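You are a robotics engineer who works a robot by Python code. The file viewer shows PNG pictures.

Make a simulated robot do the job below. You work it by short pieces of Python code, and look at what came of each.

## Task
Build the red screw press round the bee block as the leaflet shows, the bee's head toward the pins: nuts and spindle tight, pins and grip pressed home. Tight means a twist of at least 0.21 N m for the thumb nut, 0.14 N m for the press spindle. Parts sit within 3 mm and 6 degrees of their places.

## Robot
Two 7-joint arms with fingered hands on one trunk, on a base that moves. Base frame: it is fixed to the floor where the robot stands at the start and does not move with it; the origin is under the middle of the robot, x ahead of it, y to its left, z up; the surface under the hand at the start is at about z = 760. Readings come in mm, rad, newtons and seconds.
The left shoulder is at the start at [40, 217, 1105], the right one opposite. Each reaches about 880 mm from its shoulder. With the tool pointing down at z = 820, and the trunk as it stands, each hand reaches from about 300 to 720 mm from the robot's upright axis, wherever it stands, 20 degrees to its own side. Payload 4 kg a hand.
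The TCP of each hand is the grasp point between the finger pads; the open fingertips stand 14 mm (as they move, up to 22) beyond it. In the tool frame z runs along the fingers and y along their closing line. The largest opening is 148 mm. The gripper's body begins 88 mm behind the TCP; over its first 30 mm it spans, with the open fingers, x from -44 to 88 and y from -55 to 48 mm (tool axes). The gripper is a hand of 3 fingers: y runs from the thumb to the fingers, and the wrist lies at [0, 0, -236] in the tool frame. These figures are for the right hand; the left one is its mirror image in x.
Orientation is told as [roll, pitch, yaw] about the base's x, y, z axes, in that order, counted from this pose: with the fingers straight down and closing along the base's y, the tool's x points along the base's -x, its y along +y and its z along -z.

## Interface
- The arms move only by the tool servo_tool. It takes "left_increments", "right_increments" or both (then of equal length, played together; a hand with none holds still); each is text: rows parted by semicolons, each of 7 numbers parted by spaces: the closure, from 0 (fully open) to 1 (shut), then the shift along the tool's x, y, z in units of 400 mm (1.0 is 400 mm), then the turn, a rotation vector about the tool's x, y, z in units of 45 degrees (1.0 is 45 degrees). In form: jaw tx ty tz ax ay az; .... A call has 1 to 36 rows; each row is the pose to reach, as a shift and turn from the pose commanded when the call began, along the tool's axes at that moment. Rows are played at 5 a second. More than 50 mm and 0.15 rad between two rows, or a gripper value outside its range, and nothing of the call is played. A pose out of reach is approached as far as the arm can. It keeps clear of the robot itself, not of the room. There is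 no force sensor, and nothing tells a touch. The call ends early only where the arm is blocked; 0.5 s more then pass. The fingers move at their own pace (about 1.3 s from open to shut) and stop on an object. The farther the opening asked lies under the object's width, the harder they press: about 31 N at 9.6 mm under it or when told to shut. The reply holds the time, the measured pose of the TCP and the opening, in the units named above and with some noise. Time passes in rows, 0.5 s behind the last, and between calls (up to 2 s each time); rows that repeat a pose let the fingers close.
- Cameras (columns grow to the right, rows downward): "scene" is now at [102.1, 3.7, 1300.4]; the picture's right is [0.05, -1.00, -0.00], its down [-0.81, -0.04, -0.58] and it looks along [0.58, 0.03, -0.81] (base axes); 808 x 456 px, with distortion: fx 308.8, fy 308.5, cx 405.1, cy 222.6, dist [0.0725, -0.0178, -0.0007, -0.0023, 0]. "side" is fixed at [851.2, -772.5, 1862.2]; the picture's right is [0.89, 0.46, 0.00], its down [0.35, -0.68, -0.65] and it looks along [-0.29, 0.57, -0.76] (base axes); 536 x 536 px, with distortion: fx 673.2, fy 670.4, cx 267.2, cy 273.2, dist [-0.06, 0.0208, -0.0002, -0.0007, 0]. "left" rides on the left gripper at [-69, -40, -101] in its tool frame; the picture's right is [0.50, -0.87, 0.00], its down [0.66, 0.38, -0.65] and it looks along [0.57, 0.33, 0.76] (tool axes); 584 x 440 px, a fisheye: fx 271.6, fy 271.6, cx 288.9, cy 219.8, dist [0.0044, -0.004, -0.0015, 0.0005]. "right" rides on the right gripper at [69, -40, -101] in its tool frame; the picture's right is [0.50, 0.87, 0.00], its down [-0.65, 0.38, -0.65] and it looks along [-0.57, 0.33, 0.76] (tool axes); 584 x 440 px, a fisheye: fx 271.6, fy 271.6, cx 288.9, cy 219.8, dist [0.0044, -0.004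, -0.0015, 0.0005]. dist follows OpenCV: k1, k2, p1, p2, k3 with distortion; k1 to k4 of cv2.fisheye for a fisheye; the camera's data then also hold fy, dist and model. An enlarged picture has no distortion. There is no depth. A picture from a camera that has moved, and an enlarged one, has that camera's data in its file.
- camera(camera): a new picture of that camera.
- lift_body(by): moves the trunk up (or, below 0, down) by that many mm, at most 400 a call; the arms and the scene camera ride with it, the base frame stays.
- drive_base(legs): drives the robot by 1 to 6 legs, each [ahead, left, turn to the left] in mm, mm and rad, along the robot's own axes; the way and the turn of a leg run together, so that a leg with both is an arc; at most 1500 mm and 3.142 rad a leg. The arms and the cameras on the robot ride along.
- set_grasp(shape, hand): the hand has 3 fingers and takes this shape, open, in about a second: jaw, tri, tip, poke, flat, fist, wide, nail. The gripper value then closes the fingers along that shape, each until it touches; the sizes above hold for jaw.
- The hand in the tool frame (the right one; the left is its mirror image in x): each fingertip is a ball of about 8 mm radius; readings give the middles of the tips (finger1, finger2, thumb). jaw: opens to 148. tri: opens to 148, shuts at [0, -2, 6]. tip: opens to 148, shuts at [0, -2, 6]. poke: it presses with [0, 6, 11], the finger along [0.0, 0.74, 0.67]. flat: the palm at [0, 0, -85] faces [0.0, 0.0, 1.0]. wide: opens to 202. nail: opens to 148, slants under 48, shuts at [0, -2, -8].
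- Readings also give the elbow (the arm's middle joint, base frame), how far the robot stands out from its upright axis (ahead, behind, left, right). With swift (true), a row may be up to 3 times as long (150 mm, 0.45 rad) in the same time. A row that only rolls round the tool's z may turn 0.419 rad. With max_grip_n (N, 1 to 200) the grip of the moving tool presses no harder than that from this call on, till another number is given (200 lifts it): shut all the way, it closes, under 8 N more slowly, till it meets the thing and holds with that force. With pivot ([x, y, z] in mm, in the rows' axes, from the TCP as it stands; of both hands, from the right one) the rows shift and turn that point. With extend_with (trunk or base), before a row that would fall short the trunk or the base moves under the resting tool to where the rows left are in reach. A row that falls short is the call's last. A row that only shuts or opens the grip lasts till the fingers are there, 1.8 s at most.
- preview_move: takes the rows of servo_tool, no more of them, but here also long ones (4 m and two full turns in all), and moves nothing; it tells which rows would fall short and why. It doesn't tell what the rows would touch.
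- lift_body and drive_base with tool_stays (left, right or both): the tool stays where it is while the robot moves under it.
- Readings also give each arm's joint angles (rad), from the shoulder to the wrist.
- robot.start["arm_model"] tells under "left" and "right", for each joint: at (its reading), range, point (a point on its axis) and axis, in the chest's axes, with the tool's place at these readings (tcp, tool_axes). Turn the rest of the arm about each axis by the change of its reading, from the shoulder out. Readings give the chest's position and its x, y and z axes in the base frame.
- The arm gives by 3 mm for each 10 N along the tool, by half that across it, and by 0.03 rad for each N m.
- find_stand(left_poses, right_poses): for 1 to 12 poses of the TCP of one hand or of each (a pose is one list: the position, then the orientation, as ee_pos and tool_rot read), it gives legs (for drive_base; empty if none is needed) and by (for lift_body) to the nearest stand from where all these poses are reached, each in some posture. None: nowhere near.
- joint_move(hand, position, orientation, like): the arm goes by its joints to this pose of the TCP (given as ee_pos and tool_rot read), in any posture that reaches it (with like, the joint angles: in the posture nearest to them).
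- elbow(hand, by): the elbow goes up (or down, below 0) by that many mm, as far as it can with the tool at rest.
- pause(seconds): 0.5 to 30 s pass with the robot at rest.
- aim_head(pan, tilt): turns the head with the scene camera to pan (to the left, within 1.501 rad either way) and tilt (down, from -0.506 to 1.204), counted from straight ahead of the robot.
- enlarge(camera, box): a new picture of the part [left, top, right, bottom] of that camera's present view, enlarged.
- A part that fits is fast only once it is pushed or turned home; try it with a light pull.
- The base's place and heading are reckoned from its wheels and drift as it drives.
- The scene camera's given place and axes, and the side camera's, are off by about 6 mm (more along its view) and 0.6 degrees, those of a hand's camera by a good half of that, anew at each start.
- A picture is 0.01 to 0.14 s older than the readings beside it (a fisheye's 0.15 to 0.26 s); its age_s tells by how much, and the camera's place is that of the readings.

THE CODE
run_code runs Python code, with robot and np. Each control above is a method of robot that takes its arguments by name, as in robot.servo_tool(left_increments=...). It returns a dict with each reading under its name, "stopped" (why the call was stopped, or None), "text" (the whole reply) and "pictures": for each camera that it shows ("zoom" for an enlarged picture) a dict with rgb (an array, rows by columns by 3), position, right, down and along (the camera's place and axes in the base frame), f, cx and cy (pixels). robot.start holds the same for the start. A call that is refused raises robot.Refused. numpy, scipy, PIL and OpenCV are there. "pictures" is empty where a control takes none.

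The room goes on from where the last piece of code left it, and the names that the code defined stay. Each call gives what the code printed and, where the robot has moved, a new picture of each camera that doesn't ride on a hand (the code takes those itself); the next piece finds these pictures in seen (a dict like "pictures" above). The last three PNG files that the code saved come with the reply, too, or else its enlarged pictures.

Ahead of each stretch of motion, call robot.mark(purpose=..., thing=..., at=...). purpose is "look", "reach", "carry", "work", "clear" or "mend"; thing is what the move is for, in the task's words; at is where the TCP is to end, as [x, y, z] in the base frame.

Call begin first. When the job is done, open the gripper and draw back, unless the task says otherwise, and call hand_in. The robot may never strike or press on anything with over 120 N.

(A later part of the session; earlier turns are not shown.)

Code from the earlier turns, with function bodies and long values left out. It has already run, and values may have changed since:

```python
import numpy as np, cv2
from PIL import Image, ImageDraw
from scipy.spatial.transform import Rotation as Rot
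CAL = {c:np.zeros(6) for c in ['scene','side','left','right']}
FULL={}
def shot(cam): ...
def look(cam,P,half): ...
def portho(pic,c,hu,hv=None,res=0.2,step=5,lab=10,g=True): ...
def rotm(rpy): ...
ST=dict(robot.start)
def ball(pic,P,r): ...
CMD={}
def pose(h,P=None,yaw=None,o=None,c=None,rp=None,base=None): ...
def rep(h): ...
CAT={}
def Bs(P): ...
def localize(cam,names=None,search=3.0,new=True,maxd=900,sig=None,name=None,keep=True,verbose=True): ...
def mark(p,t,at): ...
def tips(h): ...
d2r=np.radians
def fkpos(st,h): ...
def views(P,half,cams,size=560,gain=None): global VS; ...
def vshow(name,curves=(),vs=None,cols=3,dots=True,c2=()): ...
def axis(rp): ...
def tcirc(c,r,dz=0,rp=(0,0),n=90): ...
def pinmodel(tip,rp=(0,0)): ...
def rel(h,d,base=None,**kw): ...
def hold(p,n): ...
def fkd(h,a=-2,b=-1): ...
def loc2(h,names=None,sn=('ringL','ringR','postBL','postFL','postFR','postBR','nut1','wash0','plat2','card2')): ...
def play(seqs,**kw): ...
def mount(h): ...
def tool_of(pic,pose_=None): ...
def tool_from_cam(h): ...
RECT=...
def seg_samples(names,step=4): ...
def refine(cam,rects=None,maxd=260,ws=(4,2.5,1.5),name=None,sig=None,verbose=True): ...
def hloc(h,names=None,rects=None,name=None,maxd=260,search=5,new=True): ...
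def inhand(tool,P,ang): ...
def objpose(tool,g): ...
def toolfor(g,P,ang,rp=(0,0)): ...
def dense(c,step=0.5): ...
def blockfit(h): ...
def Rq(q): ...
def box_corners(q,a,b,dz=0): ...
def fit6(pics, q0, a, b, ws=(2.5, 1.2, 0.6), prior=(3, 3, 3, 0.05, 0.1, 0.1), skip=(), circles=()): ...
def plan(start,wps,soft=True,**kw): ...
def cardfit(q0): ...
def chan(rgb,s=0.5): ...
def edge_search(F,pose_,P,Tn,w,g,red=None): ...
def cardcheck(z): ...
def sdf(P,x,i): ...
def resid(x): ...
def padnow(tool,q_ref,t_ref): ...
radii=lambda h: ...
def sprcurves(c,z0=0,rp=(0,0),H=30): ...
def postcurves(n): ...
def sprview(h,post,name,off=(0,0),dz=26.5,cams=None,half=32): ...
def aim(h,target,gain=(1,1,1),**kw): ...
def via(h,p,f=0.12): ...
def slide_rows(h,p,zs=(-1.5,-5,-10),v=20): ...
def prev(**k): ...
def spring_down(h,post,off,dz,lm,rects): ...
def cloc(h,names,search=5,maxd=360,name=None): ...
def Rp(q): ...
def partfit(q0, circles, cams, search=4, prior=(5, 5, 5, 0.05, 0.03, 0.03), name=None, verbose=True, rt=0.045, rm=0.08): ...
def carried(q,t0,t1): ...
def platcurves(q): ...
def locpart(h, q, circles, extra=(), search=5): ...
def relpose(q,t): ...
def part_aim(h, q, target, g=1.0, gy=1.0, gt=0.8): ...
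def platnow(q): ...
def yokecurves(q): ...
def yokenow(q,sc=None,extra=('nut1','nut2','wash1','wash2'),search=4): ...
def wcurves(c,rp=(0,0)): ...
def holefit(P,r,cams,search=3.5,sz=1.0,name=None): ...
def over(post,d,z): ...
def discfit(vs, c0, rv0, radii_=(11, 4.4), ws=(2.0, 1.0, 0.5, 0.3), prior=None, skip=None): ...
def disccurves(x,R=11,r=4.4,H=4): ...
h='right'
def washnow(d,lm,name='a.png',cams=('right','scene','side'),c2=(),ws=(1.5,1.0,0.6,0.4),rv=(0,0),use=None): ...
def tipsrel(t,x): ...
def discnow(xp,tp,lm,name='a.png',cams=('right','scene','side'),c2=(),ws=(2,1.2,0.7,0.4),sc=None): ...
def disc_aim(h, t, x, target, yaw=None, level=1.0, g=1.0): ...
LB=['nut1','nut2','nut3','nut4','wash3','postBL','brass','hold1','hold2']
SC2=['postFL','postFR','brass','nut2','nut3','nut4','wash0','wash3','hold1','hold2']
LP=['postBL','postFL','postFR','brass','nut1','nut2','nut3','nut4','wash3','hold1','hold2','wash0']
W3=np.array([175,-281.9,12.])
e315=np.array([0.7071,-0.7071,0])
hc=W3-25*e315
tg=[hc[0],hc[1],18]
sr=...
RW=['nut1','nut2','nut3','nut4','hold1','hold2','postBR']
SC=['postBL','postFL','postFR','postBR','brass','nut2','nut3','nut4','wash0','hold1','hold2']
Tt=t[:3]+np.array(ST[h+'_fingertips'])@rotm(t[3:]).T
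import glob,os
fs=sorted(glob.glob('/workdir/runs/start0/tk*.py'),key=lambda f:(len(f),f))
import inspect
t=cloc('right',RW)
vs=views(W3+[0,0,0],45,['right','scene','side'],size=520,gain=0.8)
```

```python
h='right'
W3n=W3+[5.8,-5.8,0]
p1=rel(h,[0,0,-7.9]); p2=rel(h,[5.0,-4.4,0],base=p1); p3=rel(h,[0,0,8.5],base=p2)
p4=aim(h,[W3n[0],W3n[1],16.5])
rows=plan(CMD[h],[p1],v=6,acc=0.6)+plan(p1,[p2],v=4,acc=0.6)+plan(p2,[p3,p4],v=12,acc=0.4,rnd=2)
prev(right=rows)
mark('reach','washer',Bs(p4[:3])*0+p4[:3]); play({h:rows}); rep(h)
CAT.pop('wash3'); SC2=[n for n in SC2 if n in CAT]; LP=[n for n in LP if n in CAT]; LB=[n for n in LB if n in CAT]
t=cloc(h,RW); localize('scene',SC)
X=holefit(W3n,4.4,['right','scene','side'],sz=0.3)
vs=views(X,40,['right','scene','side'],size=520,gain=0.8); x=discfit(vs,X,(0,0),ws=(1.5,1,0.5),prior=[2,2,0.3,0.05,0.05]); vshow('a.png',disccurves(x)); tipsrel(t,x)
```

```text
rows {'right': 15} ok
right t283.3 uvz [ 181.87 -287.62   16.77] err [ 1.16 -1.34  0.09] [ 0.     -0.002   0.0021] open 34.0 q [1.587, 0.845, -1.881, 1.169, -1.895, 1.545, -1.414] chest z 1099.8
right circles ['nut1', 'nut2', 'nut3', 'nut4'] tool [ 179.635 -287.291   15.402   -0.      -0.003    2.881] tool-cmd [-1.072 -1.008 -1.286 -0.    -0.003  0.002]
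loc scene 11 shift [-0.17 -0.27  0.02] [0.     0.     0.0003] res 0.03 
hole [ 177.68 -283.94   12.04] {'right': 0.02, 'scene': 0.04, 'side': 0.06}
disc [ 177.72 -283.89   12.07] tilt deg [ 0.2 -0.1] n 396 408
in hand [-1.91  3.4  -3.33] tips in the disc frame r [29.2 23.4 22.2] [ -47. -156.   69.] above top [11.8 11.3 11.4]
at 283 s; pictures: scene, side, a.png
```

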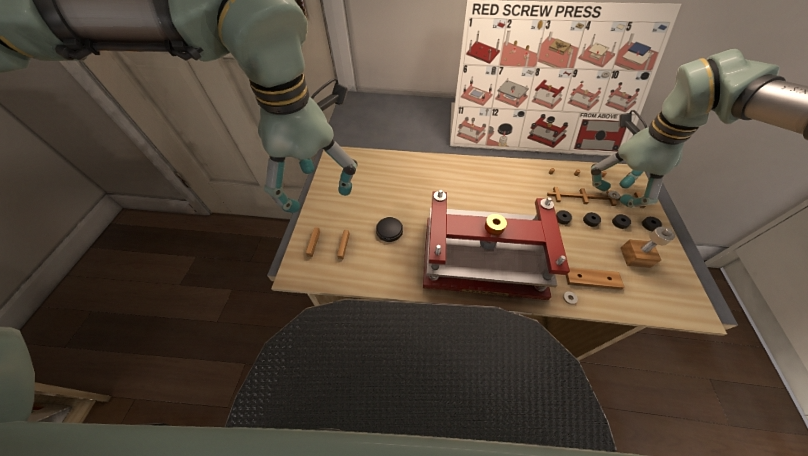

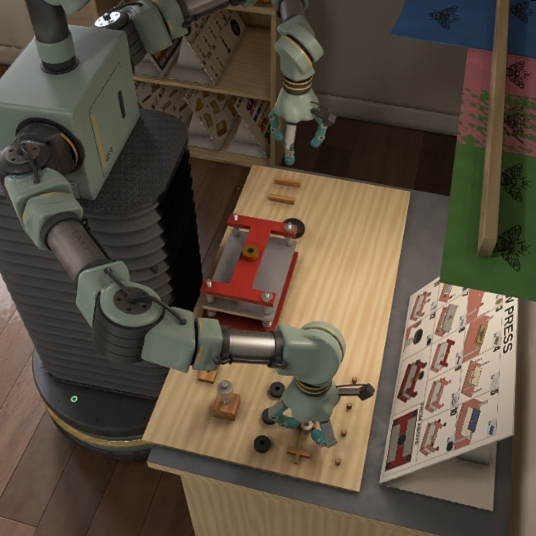

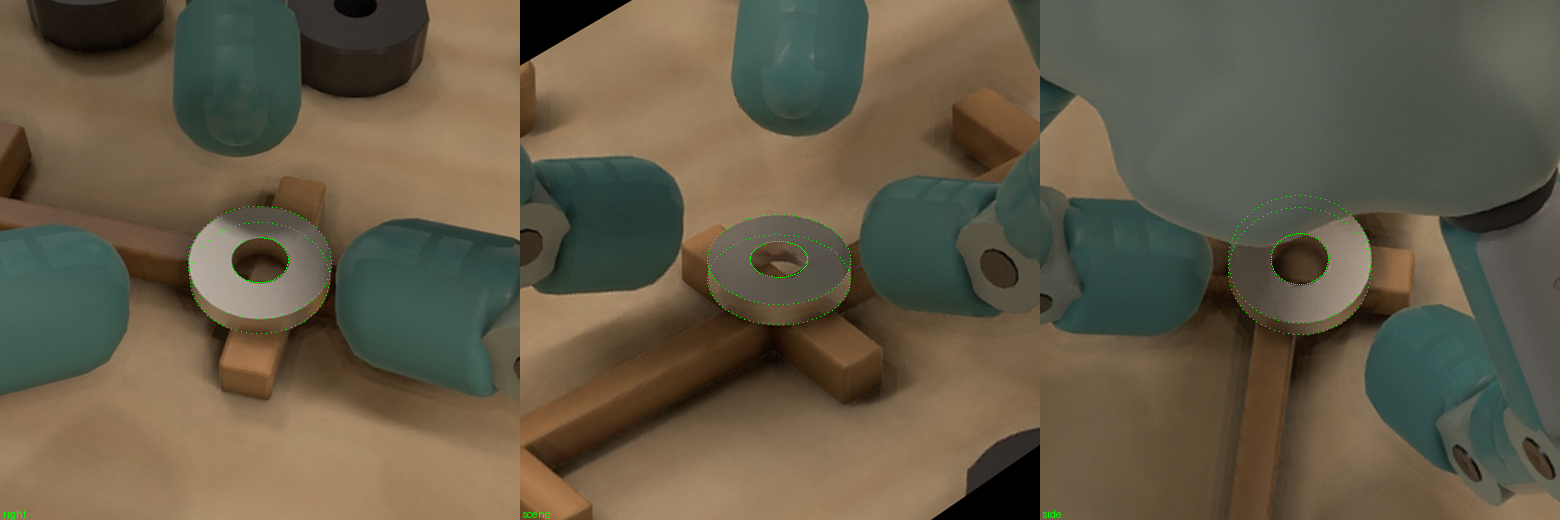

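```python
p=aim(h,[180.0,-287.0,5.8]); rows=plan(CMD[h],[p],v=6,acc=0.5); prev(right=rows)
mark('reach','washer',p); play({h:rows}); rep(h); print(fkd(h))
t=cloc(h,RW); localize('scene',SC)
vs=views(x[:3],40,['right','scene','side'],size=520,gain=0.8); x=discfit(vs,x[:3],(0,0),ws=(1.5,1,0.5),prior=[2,2,0.3,0.05,0.05]); vshow('a.png',disccurves(x)); tipsrel(t,x)
Tt=t[:3]+np.array(ST[h+'_fingertips'])@rotm(t[3:]).T; print((Tt-[175,-282,8]).round(1))
```

```text
rows {'right': 5} ok
right t284.3 uvz [ 184.68 -285.71    7.47] err [3.6  0.28 0.39] [ 0.     -0.002   0.0021] open 34.0 q [1.566, 0.838, -1.878, 1.157, -1.892, 1.525, -1.408] chest z 1099.8
[ 0.61  0.68 -9.83]
right circles ['nut1', 'nut2', 'nut3', 'nut4'] tool [ 181.112 -286.913    6.768    0.001   -0.003    2.882] tool-cmd [ 0.04  -0.92  -0.319  0.001 -0.003  0.003]
loc scene 11 shift [-0.17 -0.27  0.02] [0.0001 0.     0.0003] res 0.04 
disc [ 177.73 -283.89   12.07] tilt deg [ 0.1 -0. ] n 352 363
in hand [-3.38  3.02  5.31] tips in the disc frame r [30.  21.9 23.1] [ -44. -155.   66.] above top [3.2 2.7 2.7]
[[ 24.3 -22.8   7.2]
 [-17.2 -11.    6.7]
 [ 12.2  19.1   6.9]]
at 284 s; pictures: scene, side, a.png
```

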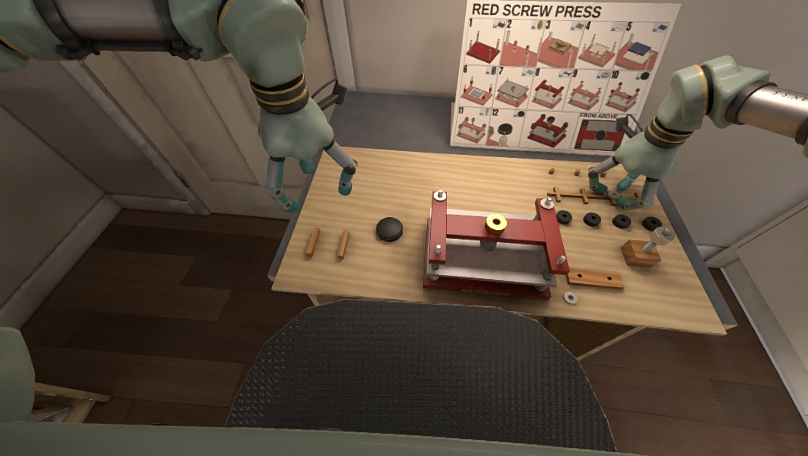

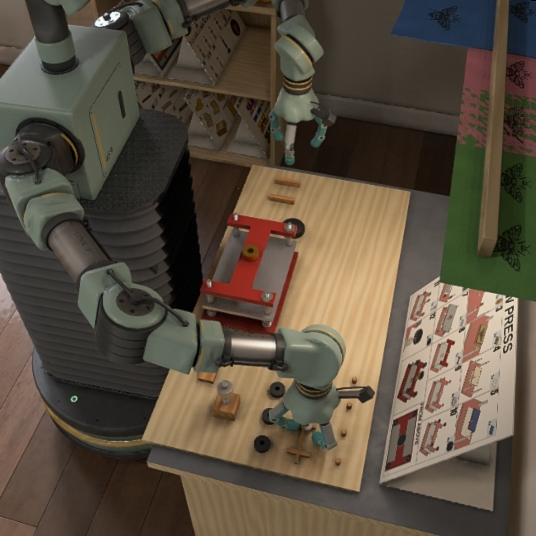

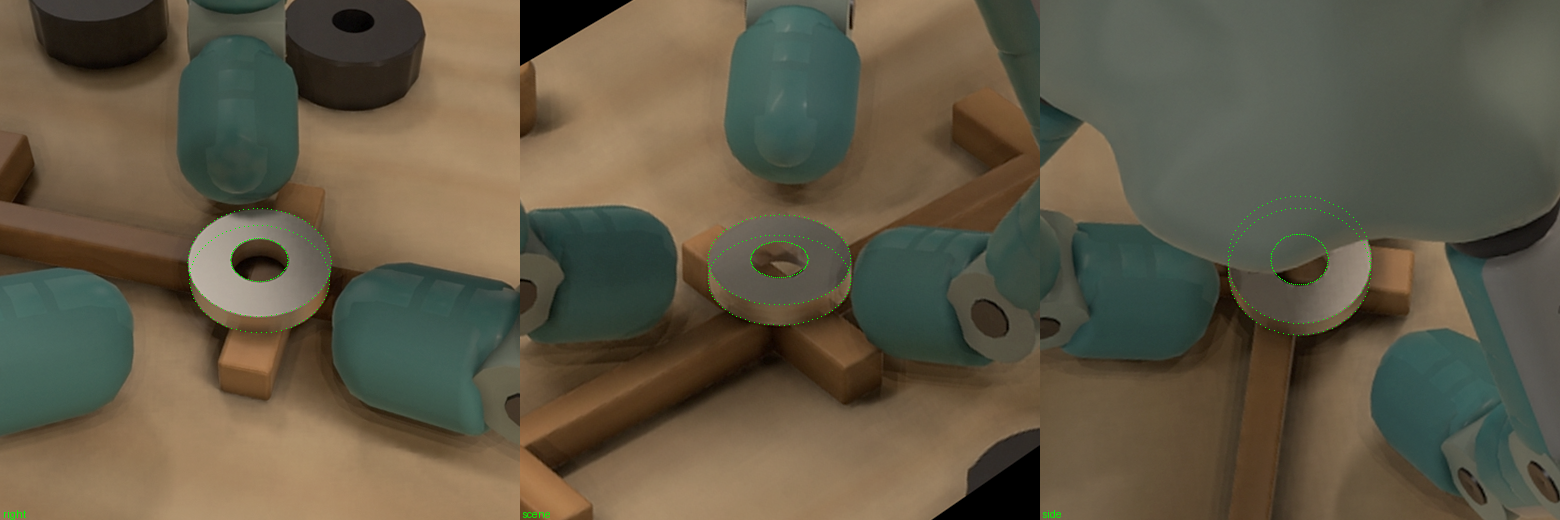

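```python
p=rel(h,[-1.0,0,-1.5]); pc=pose(h,c=1,base=p)
mark('reach','washer',p); play({h:[p,p,pc]},max_grip_n=5); rep(h); print(radii(h))
t=cloc(h,RW); localize('scene',SC)
vs=views(x[:3],30,['right','scene','side'],size=520,gain=0.8); x=discfit(vs,x[:3],(0,0),ws=(2.5,1.5,1,0.5),prior=[3,3,1,0.1,0.1]); vshow('a.png',disccurves(x)); tipsrel(t,x)
Tt=t[:3]+np.array(ST[h+'_fingertips'])@rotm(t[3:]).T; print((Tt-[175,-282,8]).round(1))
```

```text
right t285.9 uvz [ 181.48 -287.94    5.47] err [ 1.41 -1.95 -0.11] [ 0.     -0.002   0.0021] open 16.7 q [1.564, 0.843, -1.878, 1.164, -1.894, 1.522, -1.405] chest z 1099.8
[14.0, 14.6, 18.2]
right circles ['nut1', 'nut3', 'nut4'] tool [ 179.588 -287.512    5.23     0.001   -0.003    2.882] tool-cmd [-0.483 -1.52  -0.356  0.001 -0.003  0.002]
loc scene 11 shift [-0.1  -0.25  0.12] [-0.      0.0001  0.0003] res 0.03 
disc [ 179.35 -283.79   12.21] tilt deg [ 1.  -0.1] n 194 248
in hand [-0.24  3.72  6.98] tips in the disc frame r [16.8 15.8 14.8] [ -50. -151.   69.] above top [2.6 1.2 0.6]
[[ 15.1 -14.8   6.6]
 [ -9.5  -9.4   5.3]
 [  9.6  12.    5. ]]
at 286 s; pictures: scene, side, a.png
```

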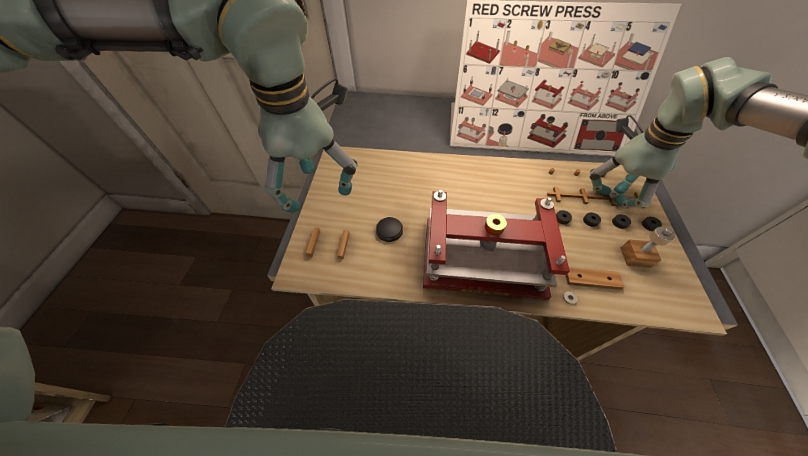

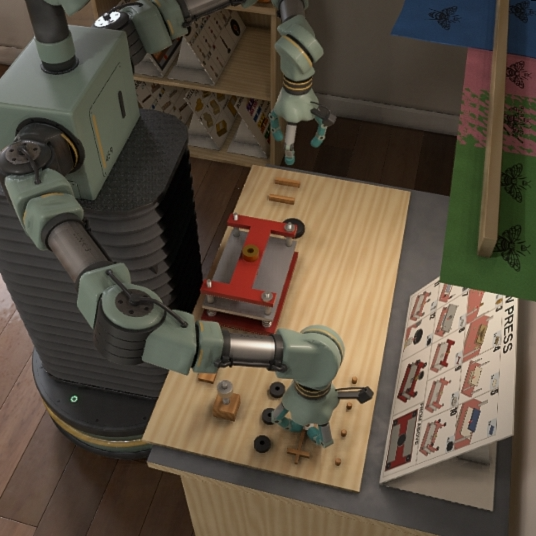

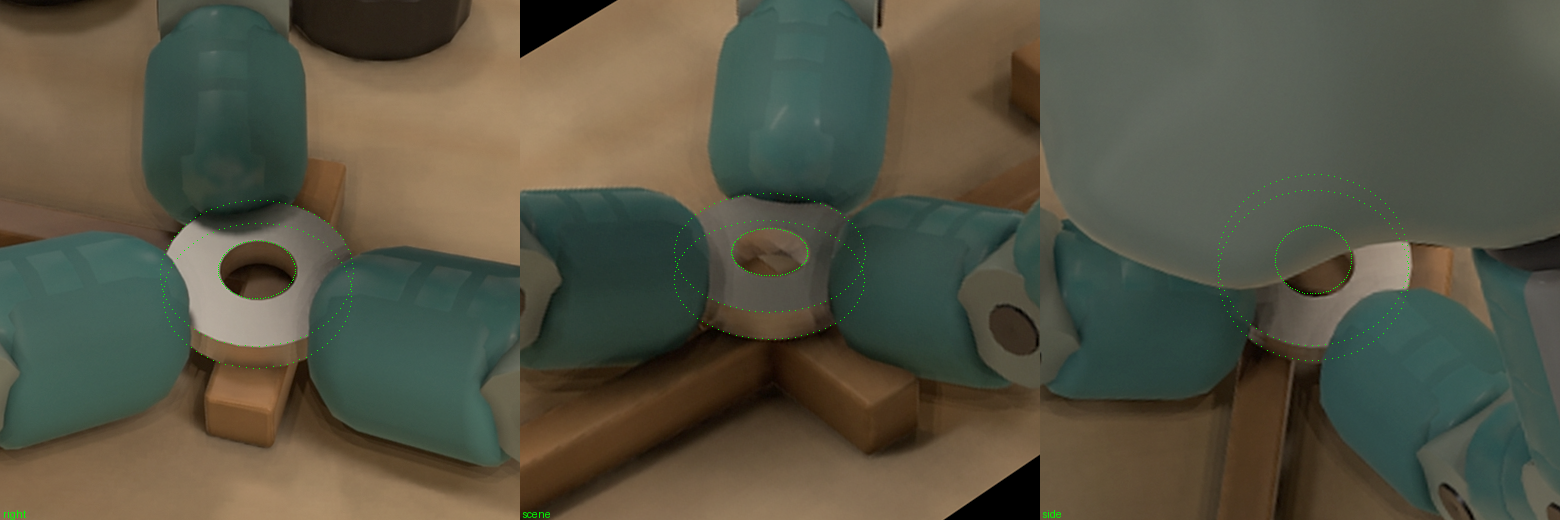

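```python
rows=[rel(h,[0,0,z]) for z in (3,7,13,20,26,30)]
mark('carry','washer',rows[-1]); play({h:rows}); rep(h); print(radii(h))
t,x=discnow(x,t,RW)
```

```text
right t287.6 uvz [ 182.88 -285.91   36.37] err [2.81 0.08 0.79] [ 0.     -0.002   0.0021] open 14.7 q [1.63, 0.852, -1.888, 1.189, -1.901, 1.585, -1.421] chest z 1099.8
[13.3, 14.1, 18.2]
right circles ['nut2', 'nut3', 'nut4'] tool [ 180.433 -286.831   33.992    0.001   -0.004    2.883] tool-cmd [ 0.361 -0.839 -1.594  0.001 -0.004  0.003]
expected [ 180.19 -283.1    40.97] [ 1. -0.]
disc [ 181.93 -283.14   39.9 ] tilt deg [-3.9  7.7] n 173 247
in hand [1.5  3.69 5.91] tips in the disc frame r [15.3 17.1 14. ] [ -59. -150.   77.] above top [ 1.9 -0.4  3.3]
at 288 s; pictures: scene, side, a.png
```

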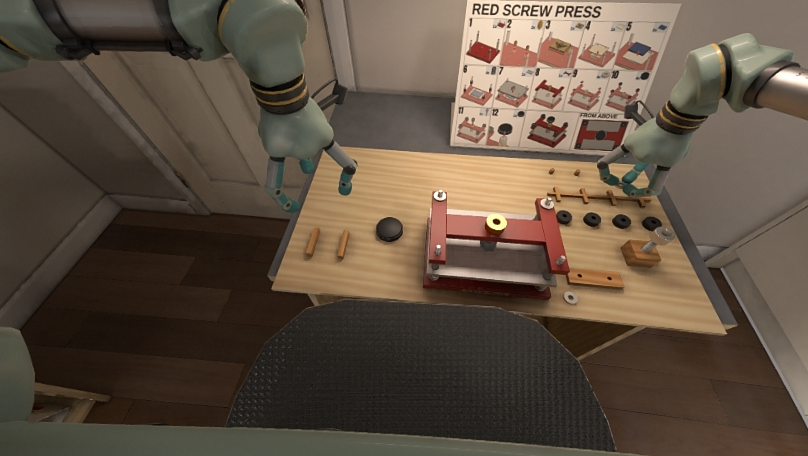

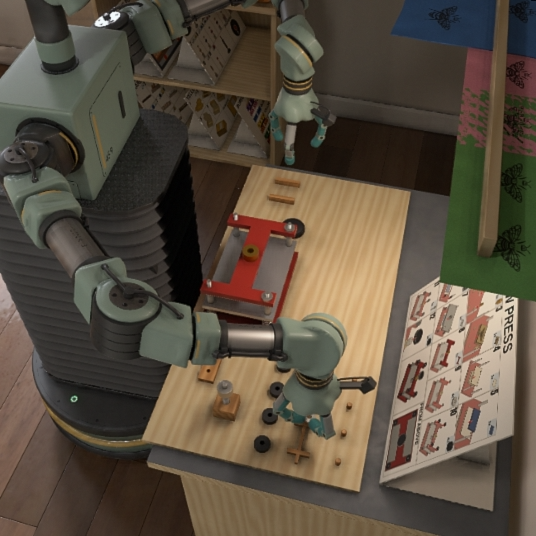

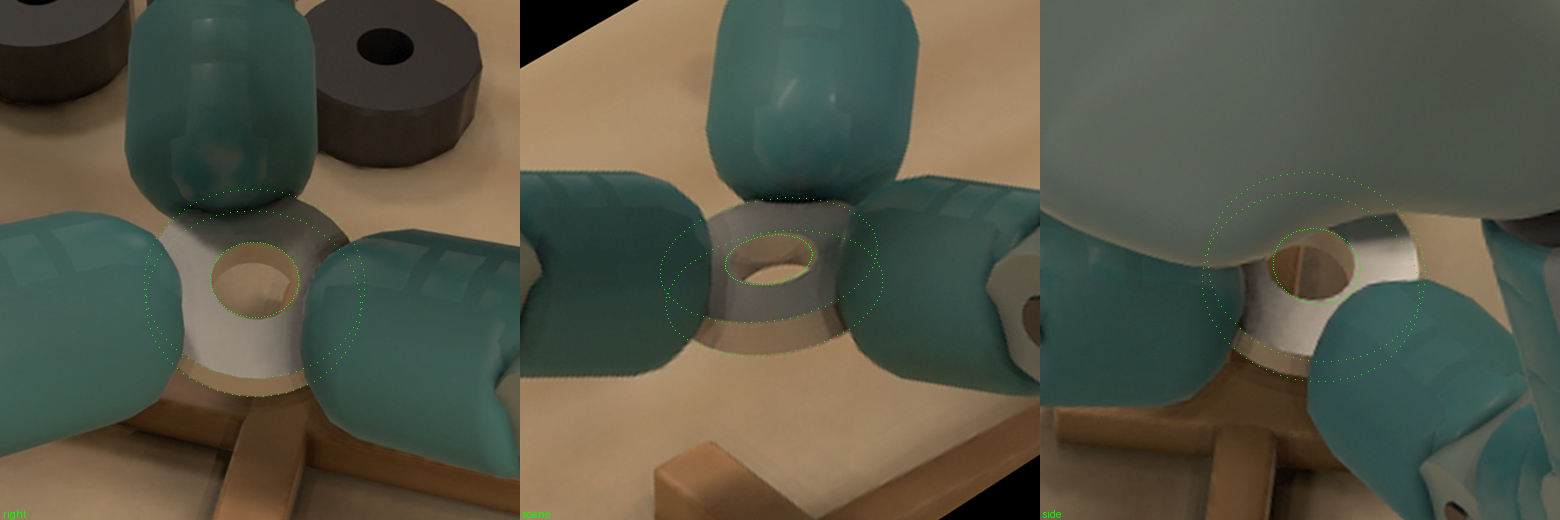

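```python
pA=disc_aim(h,t,x,[92,-165,143],yaw=d2r(172),level=0.8)
pv=rel(h,[-12,18,62]); pv[3:6]=CMD[h][3:6]+(pA[3:6]-CMD[h][3:6])*0.4
rows=plan(CMD[h],[pv,pA],v=20,acc=0.2,w=0.08); prev(right=rows)
mark('carry','washer',pA); play({h:rows}); rep(h); print(radii(h))
t,x=discnow(x,t,list(CAT))
```

```text
rows {'right': 16} ok
right t291.0 uvz [  92.24 -166.9   138.47] err [1.03 0.7  0.11] [-0.0013 -0.005  -0.0013] open 15.1 q [1.836, 0.983, -1.798, 1.876, -1.981, 1.688, -1.018] chest z 1099.8
[13.3, 15.5, 18.2]
right circles ['wash0', 'postFL', 'nut1', 'nut2', 'nut3', 'nut4', 'hold1', 'brass'] tool [  92.625 -168.341  137.087   -0.082    0.083    2.996] tool-cmd [ 1.422 -0.74  -1.281 -0.001 -0.006 -0.003]
expected [  93.1  -164.93  143.32] [-0.8  1.6]
disc [  92.27 -165.53  141.86] tilt deg [0.4 1.3] n 214 238
in hand [-0.35  2.81  4.77] tips in the disc frame r [15.1 17.4 14.8] [ -46. -147.   81.] above top [4.2 1.5 4.4]
at 291 s; pictures: scene, side, a.png
```

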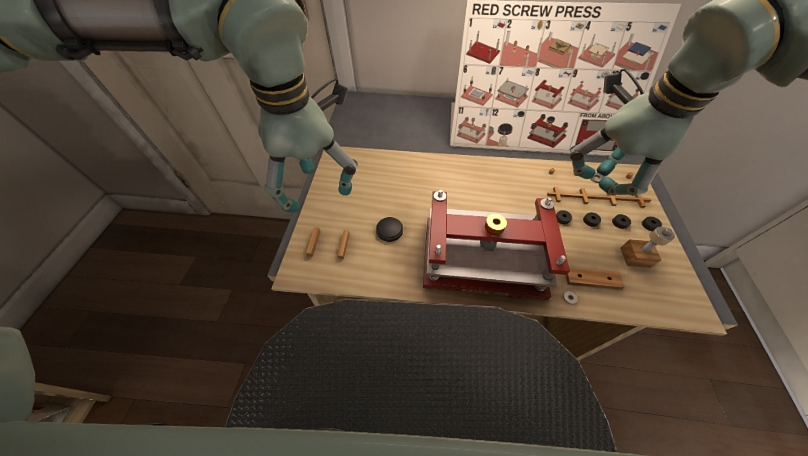

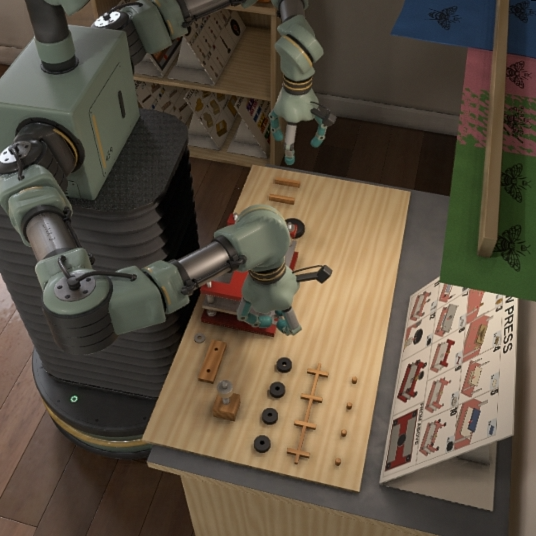

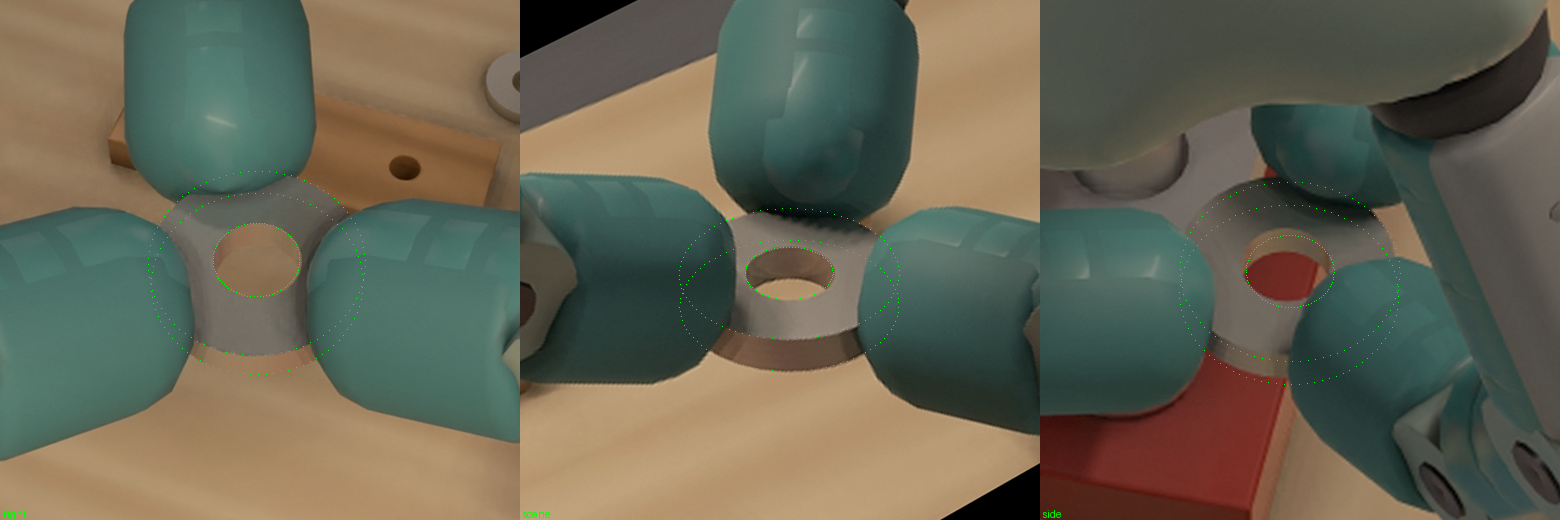

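```python
PFR=CAT['postFR']['P']; print(PFR,CAT['postFL']['P'])
pA=disc_aim(h,t,x,[PFR[0],PFR[1],128.5],yaw=d2r(170),level=0.5)
pv=pA.copy(); pv[:3]=CMD[h][:3]+(pA[:3]-CMD[h][:3])*[0.75,0.75,0.35]
rows=plan(CMD[h],[pv,pA],v=20,acc=0.2,w=0.08); prev(right=rows)
mark('carry','washer',pA); play({h:rows}); rep(h); print(radii(h))
LF=[n for n in CAT if n!='postFR']
t,x=discnow(x,t,LF,c2=postcurves('postFR'),sc=LF)
```

```text
[-56.9797 -91.9843 118.9924] [-57.0107  92.0027 119.0117]
rows {'right': 15} ok
right t294.2 uvz [-56.22 -94.33 125.67] err [ 1.86 -0.24  0.65] [ 0.0008 -0.0035 -0.0001] open 15.1 q [1.829, 0.976, -1.735, 2.492, -2.077, 1.714, -0.368] chest z 1095.7
[13.3, 15.5, 18.2]
right circles ['wash0', 'postFL', 'nut1', 'nut2', 'nut3', 'hold1', 'hold2', 'brass'] tool [-57.867 -95.533 125.21   -0.076   0.097   2.968] tool-cmd [ 0.217 -1.447  0.184  0.003 -0.003  0.001]
expected [-58.2  -92.67 129.95] [-0.   0.5]
disc [-58.74 -92.   130.05] tilt deg [-1.1  1. ] n 180 240
in hand [-0.88  3.53  4.84] tips in the disc frame r [16.  17.3 14.2] [ -48. -145.   77.] above top [4.  1.1 4.6]
at 294 s; pictures: scene, side, a.png
```

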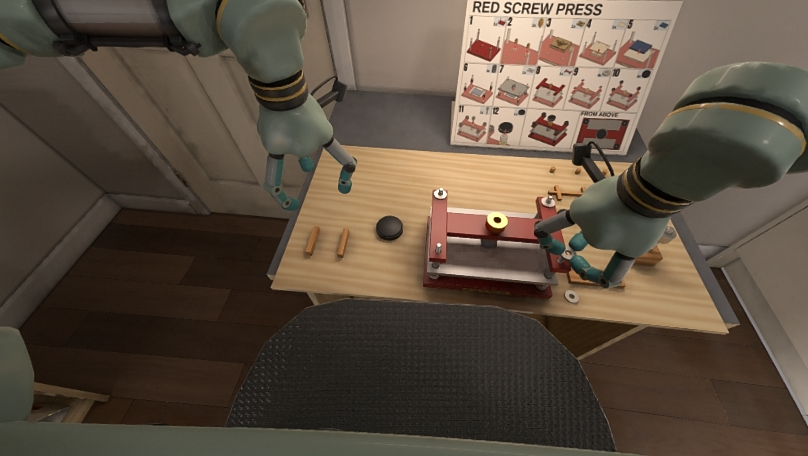

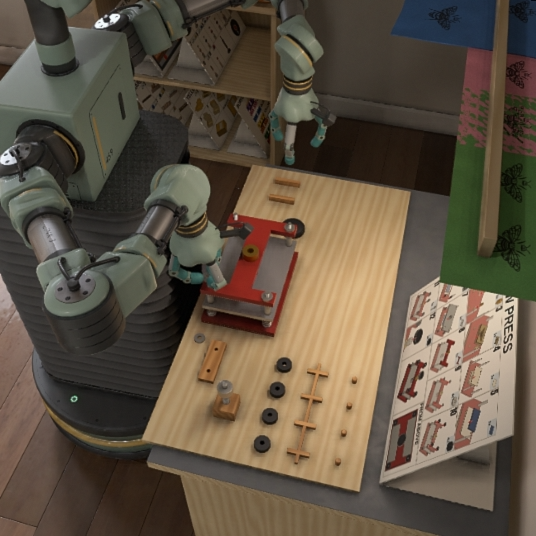

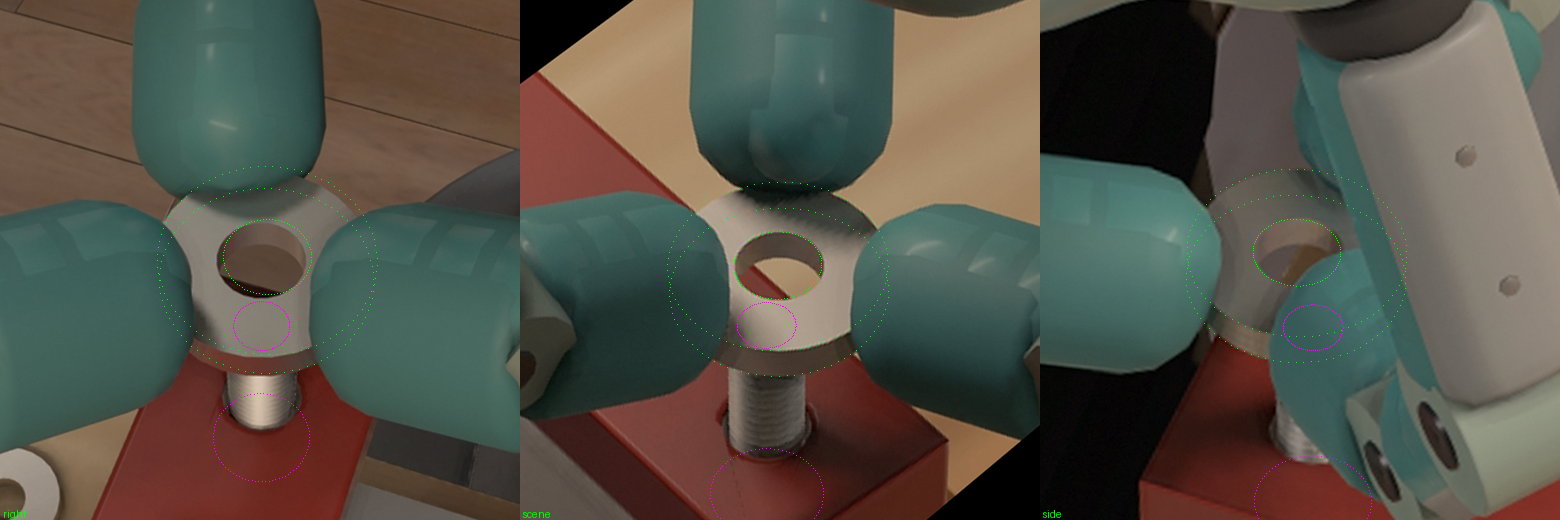

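```python
t,x=discnow(x,t,LF,c2=postcurves('postFR'),sc=LF,name='b.png')
p=disc_aim(h,t,x,[PFR[0],PFR[1],124.8],level=0.7); print(p-CMD[h])
rows=plan(CMD[h],[p],v=4,acc=0.5); mark('carry','washer',p); play({h:rows}); rep(h)
t,x=discnow(x,t,LF,c2=postcurves('postFR'),sc=LF)
```

```text
right circles ['wash0', 'postFL', 'nut1', 'nut2', 'nut3', 'hold1', 'hold2', 'brass'] tool [-57.87  -95.542 125.213  -0.076   0.097   2.968] tool-cmd [ 0.213 -1.455  0.187  0.003 -0.003  0.001]
expected [-58.75 -92.01 130.05] [-1.1  1. ]
disc [-58.75 -92.05 130.09] tilt deg [-1.5  1.5] n 169 244
in hand [-0.88  3.49  4.87] tips in the disc frame r [15.9 17.3 14.2] [ -48. -145.   77.] above top [4.  0.9 4.7]
[ 1.8616  0.1558 -5.3294 -0.0208  0.0151 -0.0022  0.    ]
right t295.3 uvz [-56.4  -94.18 120.47] err [-0.17 -0.25  0.78] [ 0.0006 -0.0046  0.0011] open 15.1 q [1.81, 0.993, -1.733, 2.505, -2.103, 1.688, -0.358] chest z 1095.7
right circles ['wash0', 'postFL', 'nut1', 'nut2', 'nut3', 'hold1', 'hold2', 'brass'] tool [-57.504 -94.636 120.951  -0.097   0.109   2.968] tool-cmd [-1.282 -0.706  1.254  0.002 -0.006  0.003]
expected [-58.47 -91.24 125.87] [-0.4  0.6]
disc [-58.04 -91.62 125.44] tilt deg [ 1.7 -1. ] n 205 262
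in hand [-0.54  3.02  4.49] tips in the disc frame r [15.3 17.4 14.6] [ -48. -147.   79.] above top [4.5 2.1 4.5]
at 295 s; pictures: scene, side, b.png, a.png
```

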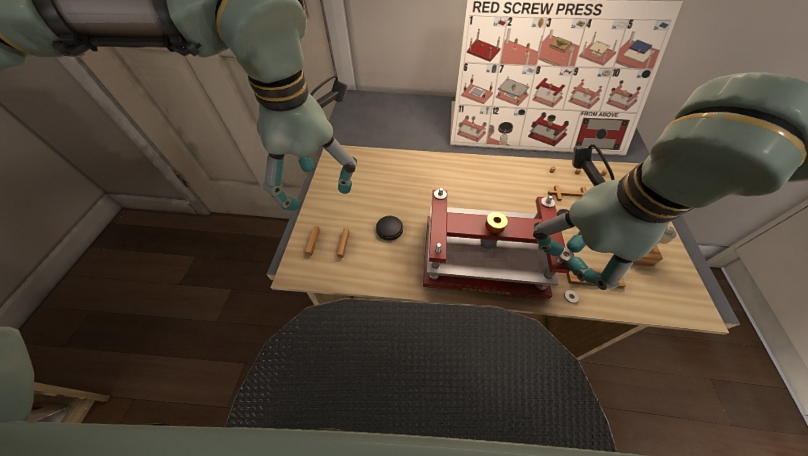

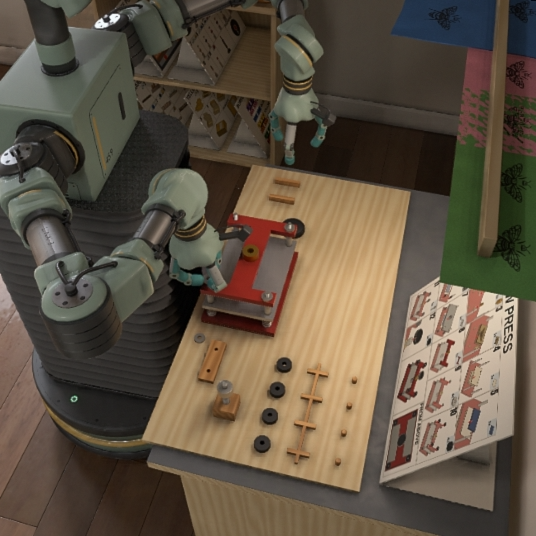

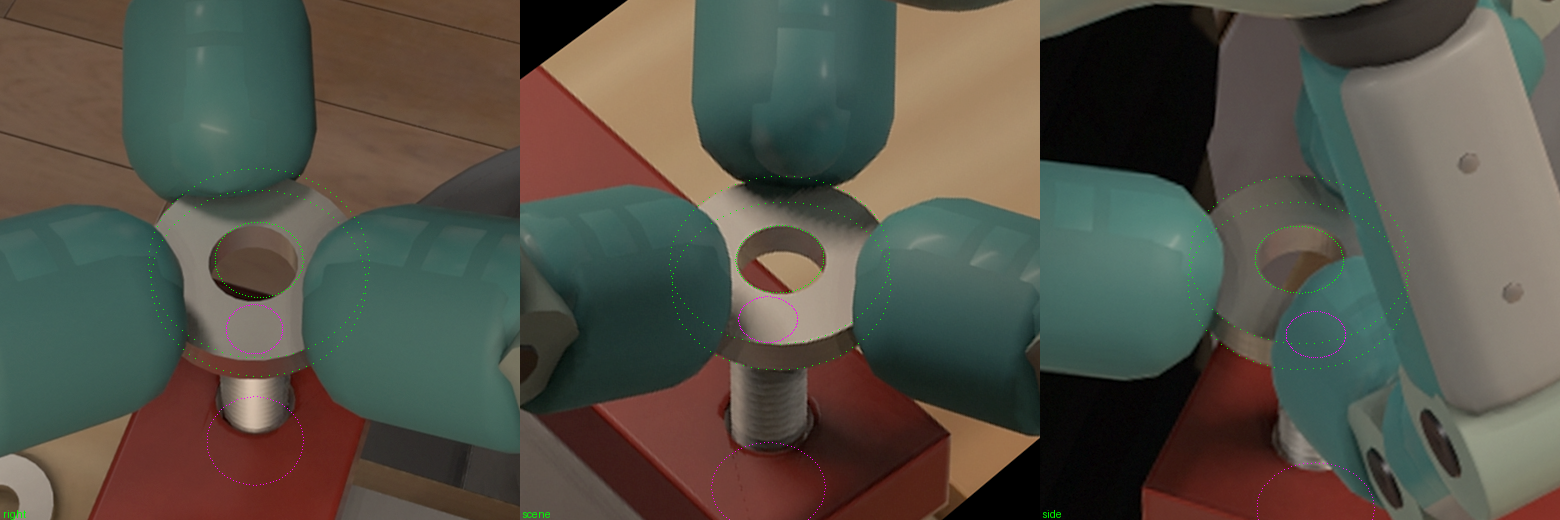

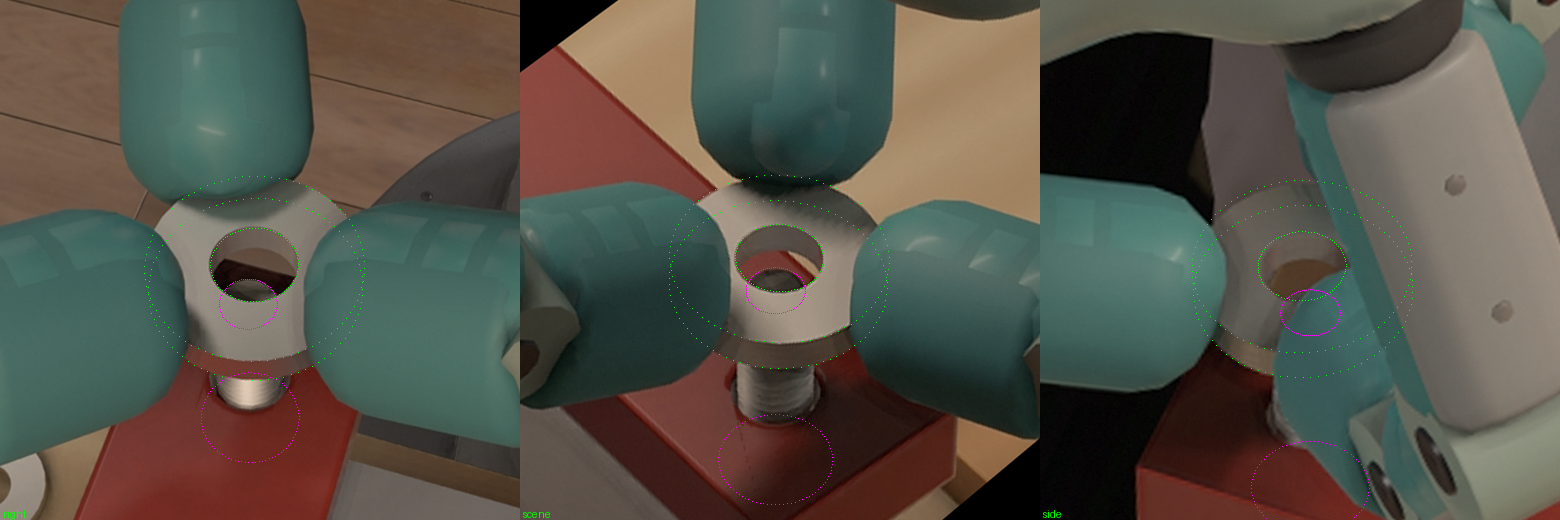

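```python
d=np.r_[PFR[:2]-x[:2],0]
rows=[rel(h,d*0.8+[0,0,-0.4]),rel(h,d+[0,0,-1.5]),rel(h,d+[0,0,-3.5]),rel(h,d+[0,0,-6.5]),rel(h,d+[0,0,-10]),rel(h,d+[0,0,-13.5]),rel(h,d+[0,0,-15.5])]
mark('carry','washer',rows[-1]); play({h:rows}); rep(h); print(radii(h))
t,x=discnow(x,t,LF,c2=postcurves('postFR'),sc=LF)
```

```text
right t297.1 uvz [-53.82 -94.58 104.67] err [ 1.34 -0.29  0.48] [-0.0004  0.0004  0.0001] open 15.6 q [1.768, 0.993, -1.758, 2.508, -2.161, 1.665, -0.339] chest z 1095.8
[13.8, 15.6, 18.2]
right circles ['nut1', 'nut2', 'nut3', 'nut4', 'hold1', 'hold2', 'brass'] tool [-55.671 -94.852 103.986  -0.1     0.115   2.967] tool-cmd [-0.509 -0.555 -0.211 -0.    -0.001  0.002]
expected [-56.23 -91.84 108.47] [ 1.8 -1.4]
disc [-56.07 -91.85 109.43] tilt deg [1.2 2.1] n 197 241
in hand [-0.4   3.    5.44] tips in the disc frame r [15.8 17.6 14.5] [ -52. -151.   80.] above top [4.2 0.4 3.9]
at 297 s; pictures: scene, side, a.png
```

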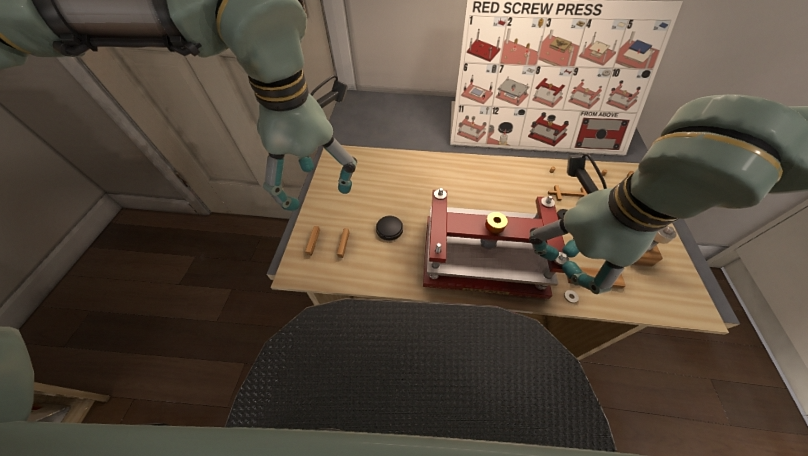

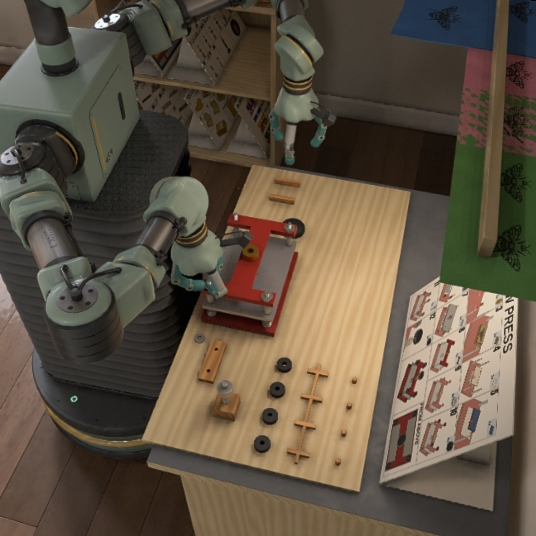

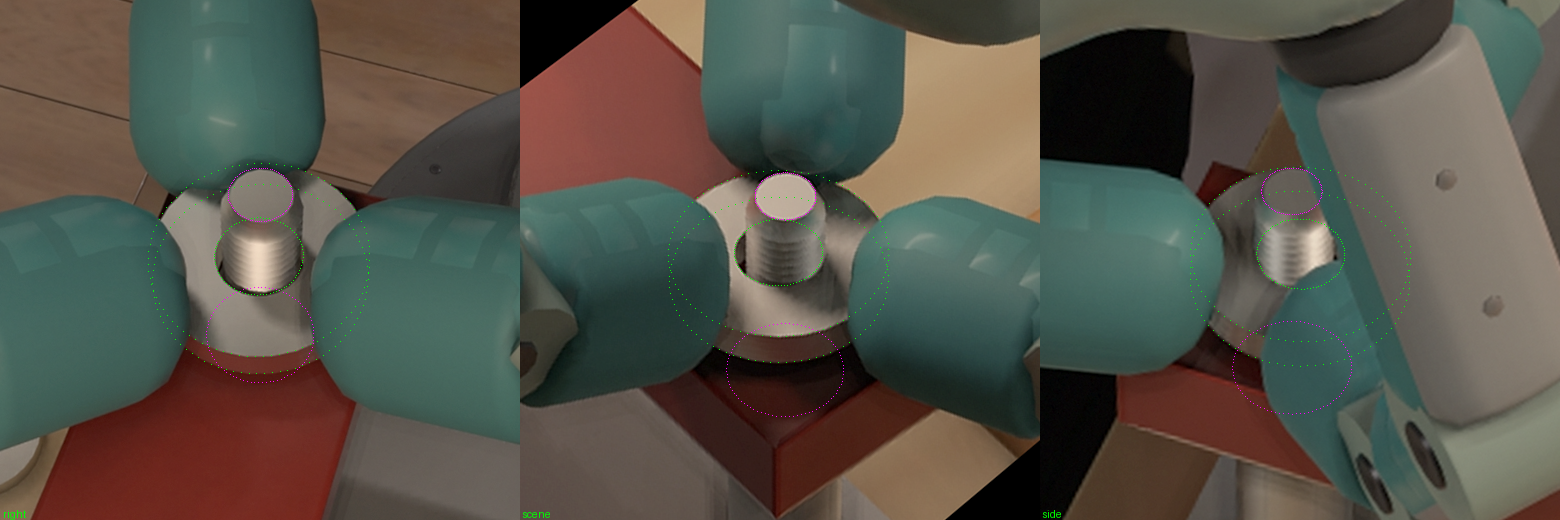

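```python
F=FULL['right']; mp,mR=mount('right'); c=CAL['right']
def rayt(uv):
    dq=F.dirq(np.array(uv,float)); R=mR@Rot.from_rotvec(c[3:]).as_matrix(); return mp+mR@c[:3],R@np.ravel(dq)
e1=np.array([0.866,0.5,0]); n1=np.array([0.5,-0.866,0])
for nm,uv in [('distal joint',(776/2,351/2)),('knuckle',(921/2,410/2))]:
    p,d=rayt(uv)
    for off in (9,11,13):
        X=p+d*((off-p@n1)/(d@n1)); print(nm,off,'r %.1f  above TCP %.1f'%(X@e1,-X[2]))
print(RECT, CAT['wash0'])
localize('scene',LF)
P=np.array([-66,-200,0.]); pic=look('scene',P,130); 
im=portho(pic,[-50,-220,0],70,140,res=0.25,step=10,lab=20); im.save('a.png')
```

```text
distal joint 9 r 46.5  above TCP 16.8
distal joint 11 r 46.3  above TCP 19.5
distal joint 13 r 46.0  above TCP 22.2
knuckle 9 r 63.2  above TCP 46.1
knuckle 11 r 62.4  above TCP 47.9
knuckle 13 r 61.7  above TCP 49.7
{'holder': array([ -24.95, -195.  ,    0.  ,   30.  ,   90.05,   10.  ]), 'base': array([  0. ,   0. ,   0. , 149.9, 219.9,  15.8]), 'sholder': array([  30., -285.,    0.,   40.,   40.,   30.])} {'P': array([ -66.2523, -148.1015,    3.9895]), 'r': 4.4, 'pol': 1}
loc scene 6 shift [-0.16 -0.24  0.01] [0.     0.     0.0002] res 0.04 ['wash0', 'postBL', 'postBR', 'postFL', 'nut1', 'brass']
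at 297 s; pictures: a.png
```

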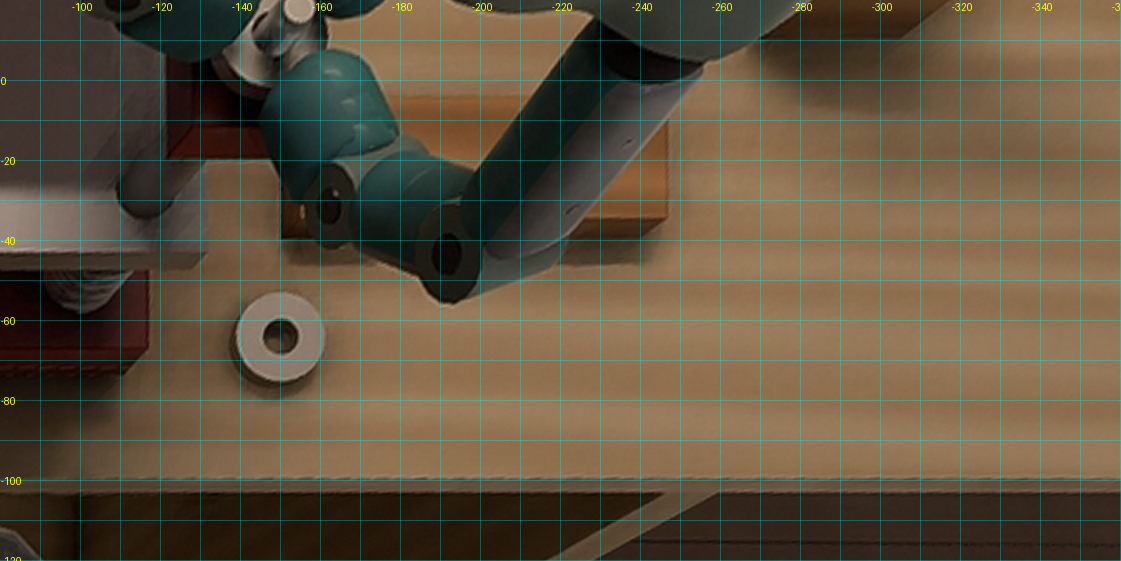

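```python
W0=CAT['wash0']['P'].copy()
po=pose(h,o=40); up=rel(h,[0,0,36],base=po); up[3:5]*=0.5
e60=np.array([0.5,0.866,0])
tgt=W0-e60*53; tgt[2]=26
pa=pose(h,[tgt[0],tgt[1],136],d2r(153),o=90,rp=(0,0)); pb=pose(h,tgt,d2r(150),o=90,rp=(0,0))
rows=plan(po,[up,pa,pb],v=36,rnd=22); prev(right=[po]+rows)
mark('clear','washer',up); play({h:[po]})
mark('reach','washer',pb); play({h:rows}); rep(h); print(ST[h+'_fingertips'])
localize('scene',list(CAT)); t=cloc(h,list(CAT))
Tt=t[:3]+np.array(ST[h+'_fingertips'])@rotm(t[3:]).T; print(Tt.round(1),(Tt[2]-W0).round(2))
views(W0+[0,0,25],75,['right','scene','side'],size=520,gain=0.8); vshow('a.png',disccurves(np.r_[W0,0,0]))
views(PFR+[0,0,-10],25,['scene','side'],size=400,gain=0.8); vshow('b.png',disccurves(np.r_[PFR[:2],107,0,0]))
```

```text
rows {'right': 12} ok
right t300.9 uvz [ -90.62 -193.39   27.27] err [2.13 0.61 1.27] [ 0.003  -0.004  -0.0001] open 90.3 q [1.627, 1.262, -1.916, 2.454, -2.281, 1.646, -0.284] chest z 1097.8
[[46.5, 27.2, 6.5], [-46.1, 26.4, 5.3], [-0.4, -53.1, 6.8]]
loc scene 11 shift [-0.23 -0.25 -0.02] [ 0.     -0.0001  0.0002] res 0.04 
right circles ['wash0', 'hold1', 'hold2'] tool [ -93.724 -193.84    28.603    0.004   -0.007    2.618] tool-cmd [-0.972  0.159  2.603  0.004 -0.007  0.   ]
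[[ -67.1 -240.6   21.9]
 [-146.9 -193.7   23.7]
 [ -67.6 -147.6   21.6]] [-1.33  0.45 17.6 ]
at 301 s; pictures: scene, side, a.png, b.png
```

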